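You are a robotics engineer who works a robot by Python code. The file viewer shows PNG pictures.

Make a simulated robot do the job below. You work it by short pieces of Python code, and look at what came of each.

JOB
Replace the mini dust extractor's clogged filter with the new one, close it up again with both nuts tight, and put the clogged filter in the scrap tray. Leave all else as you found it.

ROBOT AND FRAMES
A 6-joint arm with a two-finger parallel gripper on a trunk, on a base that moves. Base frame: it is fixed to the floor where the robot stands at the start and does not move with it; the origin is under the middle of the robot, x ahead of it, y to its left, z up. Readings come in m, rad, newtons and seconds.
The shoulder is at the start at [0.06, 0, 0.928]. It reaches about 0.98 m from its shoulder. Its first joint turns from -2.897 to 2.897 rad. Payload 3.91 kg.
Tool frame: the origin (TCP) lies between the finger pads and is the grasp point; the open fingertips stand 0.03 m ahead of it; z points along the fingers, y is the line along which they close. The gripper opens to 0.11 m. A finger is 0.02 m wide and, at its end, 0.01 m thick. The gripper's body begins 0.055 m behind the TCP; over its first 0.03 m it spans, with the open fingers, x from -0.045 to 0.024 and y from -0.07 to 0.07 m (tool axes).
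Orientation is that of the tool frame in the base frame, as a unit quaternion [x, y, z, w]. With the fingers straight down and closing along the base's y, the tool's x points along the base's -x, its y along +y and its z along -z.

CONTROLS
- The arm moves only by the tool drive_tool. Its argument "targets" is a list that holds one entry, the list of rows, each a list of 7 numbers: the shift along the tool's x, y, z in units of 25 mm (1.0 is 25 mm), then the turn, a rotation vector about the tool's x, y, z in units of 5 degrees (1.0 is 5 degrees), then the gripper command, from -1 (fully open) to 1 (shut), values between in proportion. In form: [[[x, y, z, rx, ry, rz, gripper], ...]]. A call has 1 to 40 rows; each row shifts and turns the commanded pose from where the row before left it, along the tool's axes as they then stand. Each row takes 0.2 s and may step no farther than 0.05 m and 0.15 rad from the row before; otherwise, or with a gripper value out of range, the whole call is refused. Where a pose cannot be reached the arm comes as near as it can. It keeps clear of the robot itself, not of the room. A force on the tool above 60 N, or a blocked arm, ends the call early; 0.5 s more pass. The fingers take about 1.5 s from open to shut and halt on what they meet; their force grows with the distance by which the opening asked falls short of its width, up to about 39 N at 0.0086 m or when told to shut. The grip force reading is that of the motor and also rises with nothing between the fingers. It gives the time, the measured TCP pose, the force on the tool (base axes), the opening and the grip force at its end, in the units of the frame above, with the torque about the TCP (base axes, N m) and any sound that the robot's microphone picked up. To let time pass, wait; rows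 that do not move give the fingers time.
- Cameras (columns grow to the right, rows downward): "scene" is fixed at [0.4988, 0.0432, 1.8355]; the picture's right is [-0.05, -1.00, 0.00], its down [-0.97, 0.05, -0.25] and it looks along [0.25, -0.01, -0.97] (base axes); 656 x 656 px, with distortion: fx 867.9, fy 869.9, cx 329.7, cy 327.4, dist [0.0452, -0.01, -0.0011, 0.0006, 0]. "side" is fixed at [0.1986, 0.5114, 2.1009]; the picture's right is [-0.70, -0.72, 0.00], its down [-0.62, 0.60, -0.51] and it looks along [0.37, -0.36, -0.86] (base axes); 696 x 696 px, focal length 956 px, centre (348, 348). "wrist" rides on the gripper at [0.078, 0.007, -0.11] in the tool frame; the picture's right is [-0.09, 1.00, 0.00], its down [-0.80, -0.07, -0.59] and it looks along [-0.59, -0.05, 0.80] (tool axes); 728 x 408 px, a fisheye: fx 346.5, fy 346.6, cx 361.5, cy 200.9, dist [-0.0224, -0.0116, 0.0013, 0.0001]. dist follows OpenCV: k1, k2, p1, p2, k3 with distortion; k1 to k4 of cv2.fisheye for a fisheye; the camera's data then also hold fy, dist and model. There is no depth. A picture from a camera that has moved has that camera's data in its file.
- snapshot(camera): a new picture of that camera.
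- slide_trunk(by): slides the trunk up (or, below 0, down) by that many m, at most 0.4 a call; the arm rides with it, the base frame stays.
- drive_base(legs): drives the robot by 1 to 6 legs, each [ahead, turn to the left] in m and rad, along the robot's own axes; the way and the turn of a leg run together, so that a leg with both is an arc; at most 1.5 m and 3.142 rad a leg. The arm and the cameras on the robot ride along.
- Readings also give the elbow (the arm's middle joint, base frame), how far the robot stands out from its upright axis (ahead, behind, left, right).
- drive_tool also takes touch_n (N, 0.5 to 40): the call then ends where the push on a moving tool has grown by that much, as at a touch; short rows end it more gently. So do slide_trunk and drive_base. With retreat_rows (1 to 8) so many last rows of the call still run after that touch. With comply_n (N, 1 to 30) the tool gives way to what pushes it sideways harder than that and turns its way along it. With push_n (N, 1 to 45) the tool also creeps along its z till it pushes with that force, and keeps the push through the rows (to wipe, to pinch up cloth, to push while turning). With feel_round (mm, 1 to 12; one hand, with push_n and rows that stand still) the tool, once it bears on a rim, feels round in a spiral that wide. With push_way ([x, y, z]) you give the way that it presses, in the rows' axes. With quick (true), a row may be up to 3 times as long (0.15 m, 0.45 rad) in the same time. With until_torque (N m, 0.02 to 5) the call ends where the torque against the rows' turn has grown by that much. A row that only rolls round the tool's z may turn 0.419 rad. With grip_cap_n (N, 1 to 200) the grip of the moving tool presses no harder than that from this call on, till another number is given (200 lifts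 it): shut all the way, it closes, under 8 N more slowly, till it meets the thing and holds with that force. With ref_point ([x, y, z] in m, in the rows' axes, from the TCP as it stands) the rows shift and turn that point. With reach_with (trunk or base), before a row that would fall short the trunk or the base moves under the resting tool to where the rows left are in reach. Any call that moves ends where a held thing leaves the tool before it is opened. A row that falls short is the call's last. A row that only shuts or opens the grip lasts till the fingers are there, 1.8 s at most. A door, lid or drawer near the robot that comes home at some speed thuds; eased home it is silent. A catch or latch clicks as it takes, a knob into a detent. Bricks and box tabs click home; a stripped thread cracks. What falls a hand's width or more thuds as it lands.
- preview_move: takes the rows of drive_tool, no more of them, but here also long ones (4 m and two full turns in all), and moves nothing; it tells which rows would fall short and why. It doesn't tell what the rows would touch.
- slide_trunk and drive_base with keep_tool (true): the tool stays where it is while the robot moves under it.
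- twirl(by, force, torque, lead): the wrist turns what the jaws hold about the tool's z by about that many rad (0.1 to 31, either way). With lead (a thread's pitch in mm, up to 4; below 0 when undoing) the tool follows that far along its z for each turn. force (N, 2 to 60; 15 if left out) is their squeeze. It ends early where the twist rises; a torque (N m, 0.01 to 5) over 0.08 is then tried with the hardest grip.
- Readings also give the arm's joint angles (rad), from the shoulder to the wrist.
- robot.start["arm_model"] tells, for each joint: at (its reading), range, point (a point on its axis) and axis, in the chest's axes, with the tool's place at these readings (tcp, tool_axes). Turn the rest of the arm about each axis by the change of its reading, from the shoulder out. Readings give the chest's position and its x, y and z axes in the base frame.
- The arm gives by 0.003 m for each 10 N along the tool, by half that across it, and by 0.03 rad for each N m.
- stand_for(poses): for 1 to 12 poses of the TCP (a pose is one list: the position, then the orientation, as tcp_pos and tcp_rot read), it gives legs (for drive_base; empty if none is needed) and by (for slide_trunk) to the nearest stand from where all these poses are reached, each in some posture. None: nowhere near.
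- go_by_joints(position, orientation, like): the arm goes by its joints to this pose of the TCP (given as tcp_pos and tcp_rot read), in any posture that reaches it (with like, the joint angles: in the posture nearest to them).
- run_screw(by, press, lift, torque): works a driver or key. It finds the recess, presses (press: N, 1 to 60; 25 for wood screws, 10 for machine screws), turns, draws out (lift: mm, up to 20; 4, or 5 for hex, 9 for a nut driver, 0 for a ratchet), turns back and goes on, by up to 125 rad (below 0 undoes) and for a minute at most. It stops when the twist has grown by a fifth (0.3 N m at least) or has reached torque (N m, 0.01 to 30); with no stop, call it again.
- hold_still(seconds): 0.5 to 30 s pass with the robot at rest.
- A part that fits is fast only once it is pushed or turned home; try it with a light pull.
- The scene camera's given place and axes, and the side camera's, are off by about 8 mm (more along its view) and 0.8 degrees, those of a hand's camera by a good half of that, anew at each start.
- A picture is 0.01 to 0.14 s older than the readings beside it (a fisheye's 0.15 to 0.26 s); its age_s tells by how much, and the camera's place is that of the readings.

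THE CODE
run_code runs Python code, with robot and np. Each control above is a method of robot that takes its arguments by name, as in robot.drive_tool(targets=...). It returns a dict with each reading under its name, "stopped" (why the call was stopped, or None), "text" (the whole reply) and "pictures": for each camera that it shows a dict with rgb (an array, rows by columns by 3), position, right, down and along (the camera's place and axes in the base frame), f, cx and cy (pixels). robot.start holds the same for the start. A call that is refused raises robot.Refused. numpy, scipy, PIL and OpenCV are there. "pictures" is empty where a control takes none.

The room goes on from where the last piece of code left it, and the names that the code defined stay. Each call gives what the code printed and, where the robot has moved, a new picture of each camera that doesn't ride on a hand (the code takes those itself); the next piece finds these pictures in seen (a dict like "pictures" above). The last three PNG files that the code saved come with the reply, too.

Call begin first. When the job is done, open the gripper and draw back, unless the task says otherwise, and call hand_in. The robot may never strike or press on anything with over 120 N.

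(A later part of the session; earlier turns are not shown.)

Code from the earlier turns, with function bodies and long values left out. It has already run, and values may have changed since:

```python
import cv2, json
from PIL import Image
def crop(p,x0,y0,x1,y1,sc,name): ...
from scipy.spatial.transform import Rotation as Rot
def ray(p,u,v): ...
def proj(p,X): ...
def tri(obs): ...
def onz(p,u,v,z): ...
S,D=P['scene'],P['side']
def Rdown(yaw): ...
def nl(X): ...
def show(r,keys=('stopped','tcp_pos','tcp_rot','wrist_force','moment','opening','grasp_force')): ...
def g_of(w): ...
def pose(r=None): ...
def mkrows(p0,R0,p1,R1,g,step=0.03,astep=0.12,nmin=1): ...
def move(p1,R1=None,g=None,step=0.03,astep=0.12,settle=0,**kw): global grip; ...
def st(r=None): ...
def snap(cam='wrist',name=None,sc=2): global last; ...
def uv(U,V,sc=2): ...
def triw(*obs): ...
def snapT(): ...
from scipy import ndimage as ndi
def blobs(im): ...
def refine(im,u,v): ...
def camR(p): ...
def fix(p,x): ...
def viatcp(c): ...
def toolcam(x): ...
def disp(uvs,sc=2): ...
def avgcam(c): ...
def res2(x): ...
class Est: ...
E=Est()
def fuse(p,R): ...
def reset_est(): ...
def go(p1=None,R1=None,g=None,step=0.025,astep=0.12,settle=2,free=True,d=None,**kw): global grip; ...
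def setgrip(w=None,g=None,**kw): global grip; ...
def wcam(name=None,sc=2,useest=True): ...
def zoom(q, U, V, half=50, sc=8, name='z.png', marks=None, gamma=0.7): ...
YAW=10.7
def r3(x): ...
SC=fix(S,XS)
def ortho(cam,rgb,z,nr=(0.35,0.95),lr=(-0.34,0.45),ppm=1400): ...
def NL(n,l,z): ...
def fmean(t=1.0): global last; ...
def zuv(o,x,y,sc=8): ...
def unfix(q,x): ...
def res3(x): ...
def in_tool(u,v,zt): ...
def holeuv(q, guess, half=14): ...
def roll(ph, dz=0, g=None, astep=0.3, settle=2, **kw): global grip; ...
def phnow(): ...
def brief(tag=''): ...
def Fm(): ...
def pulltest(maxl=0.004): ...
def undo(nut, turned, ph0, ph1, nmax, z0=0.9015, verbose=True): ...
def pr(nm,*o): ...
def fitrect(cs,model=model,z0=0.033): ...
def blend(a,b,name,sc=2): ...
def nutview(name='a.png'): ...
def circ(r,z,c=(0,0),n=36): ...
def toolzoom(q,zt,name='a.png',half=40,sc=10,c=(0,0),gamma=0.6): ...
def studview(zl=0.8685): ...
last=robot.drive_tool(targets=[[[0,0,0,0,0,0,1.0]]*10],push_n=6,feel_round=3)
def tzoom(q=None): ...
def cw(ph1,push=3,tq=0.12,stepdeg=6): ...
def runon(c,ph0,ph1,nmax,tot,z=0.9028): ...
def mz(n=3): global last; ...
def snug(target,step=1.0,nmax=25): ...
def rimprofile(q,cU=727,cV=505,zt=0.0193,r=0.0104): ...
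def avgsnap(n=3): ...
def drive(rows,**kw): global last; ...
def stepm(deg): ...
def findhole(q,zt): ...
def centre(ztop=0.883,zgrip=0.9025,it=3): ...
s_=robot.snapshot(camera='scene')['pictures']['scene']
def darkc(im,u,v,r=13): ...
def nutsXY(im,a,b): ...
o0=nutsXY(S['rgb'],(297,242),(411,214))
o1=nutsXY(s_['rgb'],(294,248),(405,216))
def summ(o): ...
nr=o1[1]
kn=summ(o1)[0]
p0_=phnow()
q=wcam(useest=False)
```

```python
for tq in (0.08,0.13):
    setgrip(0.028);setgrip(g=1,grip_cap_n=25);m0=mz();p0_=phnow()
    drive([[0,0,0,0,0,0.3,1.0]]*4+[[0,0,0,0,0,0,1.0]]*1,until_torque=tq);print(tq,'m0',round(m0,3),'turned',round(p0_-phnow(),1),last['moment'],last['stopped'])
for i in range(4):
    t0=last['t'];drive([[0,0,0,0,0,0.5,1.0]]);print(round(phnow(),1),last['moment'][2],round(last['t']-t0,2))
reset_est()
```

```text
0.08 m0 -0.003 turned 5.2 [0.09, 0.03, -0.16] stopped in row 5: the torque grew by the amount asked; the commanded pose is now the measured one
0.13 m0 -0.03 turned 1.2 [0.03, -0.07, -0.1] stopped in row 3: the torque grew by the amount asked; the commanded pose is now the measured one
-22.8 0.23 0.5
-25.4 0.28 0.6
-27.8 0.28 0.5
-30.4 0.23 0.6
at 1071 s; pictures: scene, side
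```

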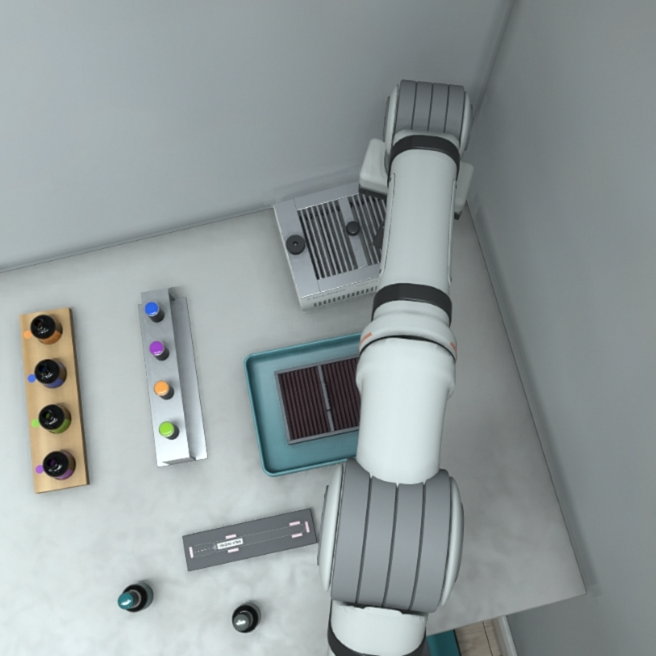

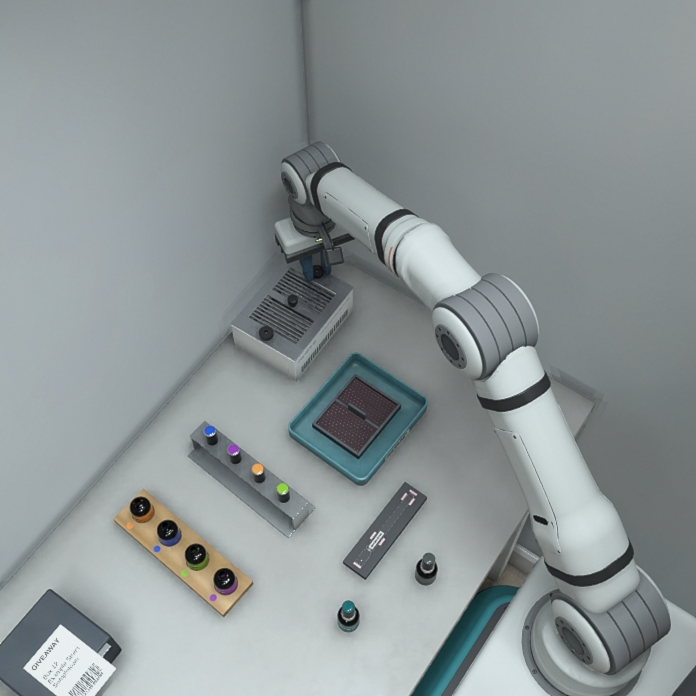

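```python
setgrip(0.034);reset_est();go(d=[0,0,0.04],step=0.005)
go((0.83,0.003,0.95),YAW);setgrip(g=-1);q=wcam('a.png')
go((0.70,0.06,1.0),YAW);go((0.45,0.30,1.06),YAW,step=0.035);brief()
fmean(2)
s_=robot.snapshot(camera='scene')['pictures']['scene']
print(summ(o0),summ(nutsXY(s_['rgb'],(296,244),(409,214))))
A=cv2.cvtColor(S['rgb'],cv2.COLOR_RGB2GRAY);B=cv2.cvtColor(s_['rgb'],cv2.COLOR_RGB2GRAY)
Image.fromarray(cv2.resize(np.dstack([A,B,B])[140:],None,fx=1.6,fy=1.6)).save('b.png')
crop(s_,230,150,460,490,3,'c.png')
```

```text
ph -0 p [0.4506 0.2998 1.0611] F [-0.21, 0.38, 0.21] Mz -0.01 o 0.11  
(array([0.8479, 0.005 , 0.88  ]), np.float64(11.0775776518484)) (array([0.8466, 0.0073, 0.88  ]), np.float64(12.759347358549391))
at 1085 s; pictures: scene, side, a.png, b.png, c.png
```

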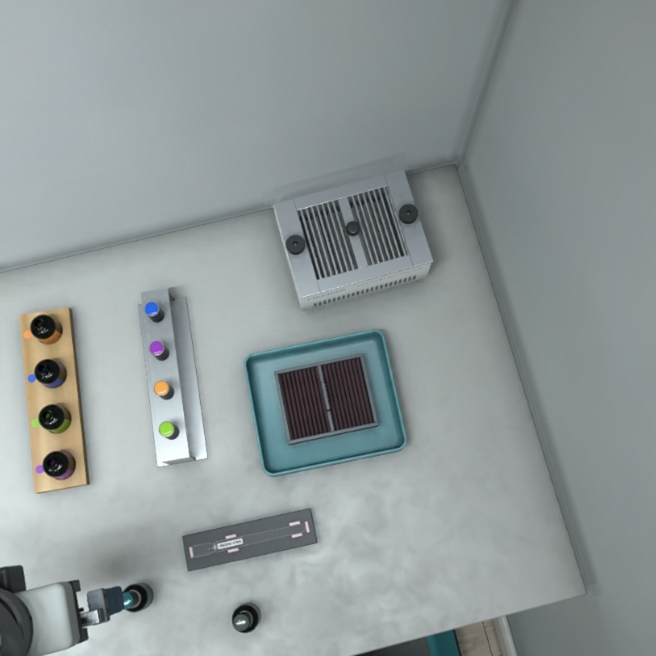

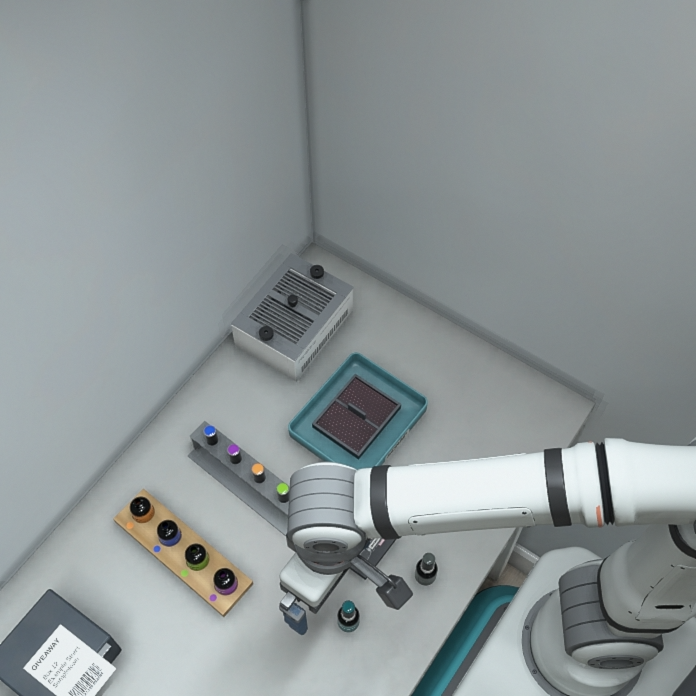

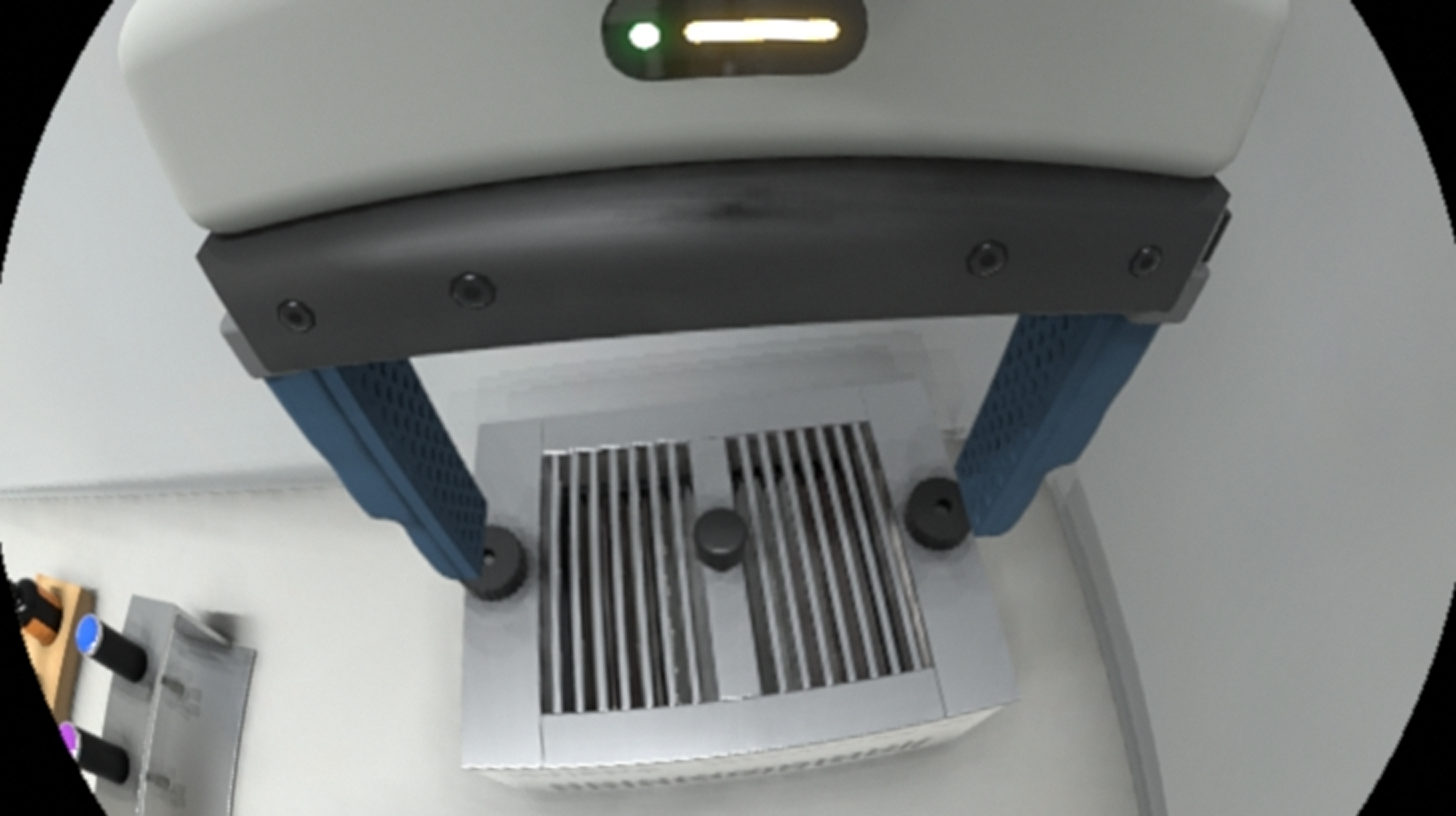

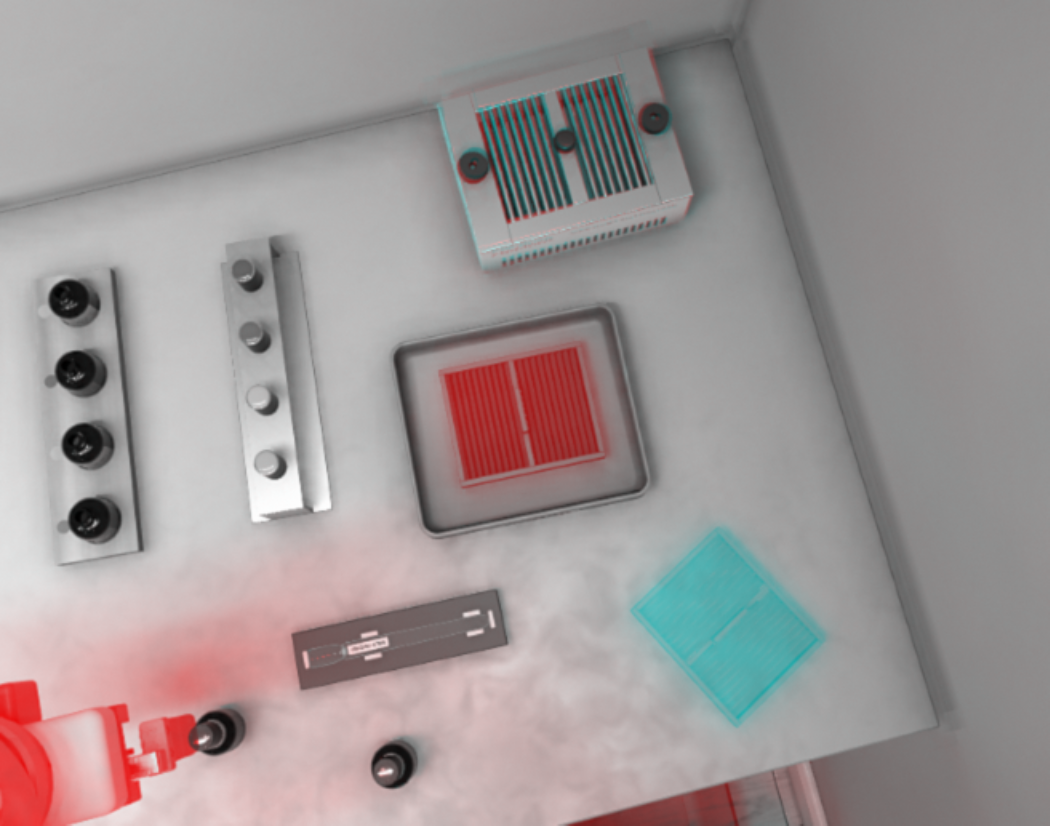

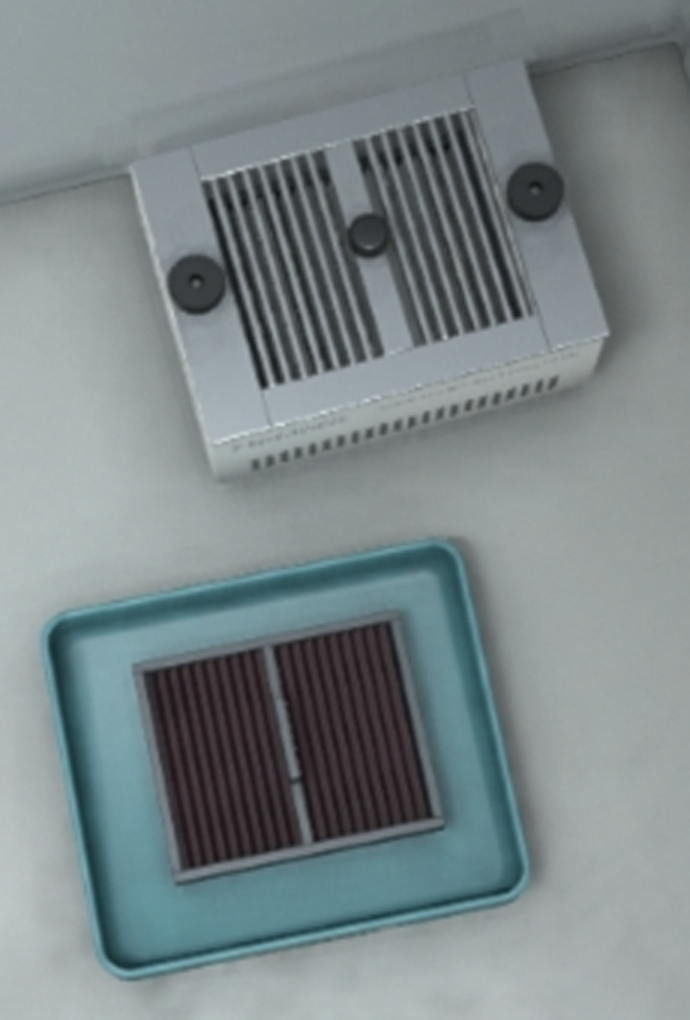

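Request:
hand_in()

```text
Handed in.
```

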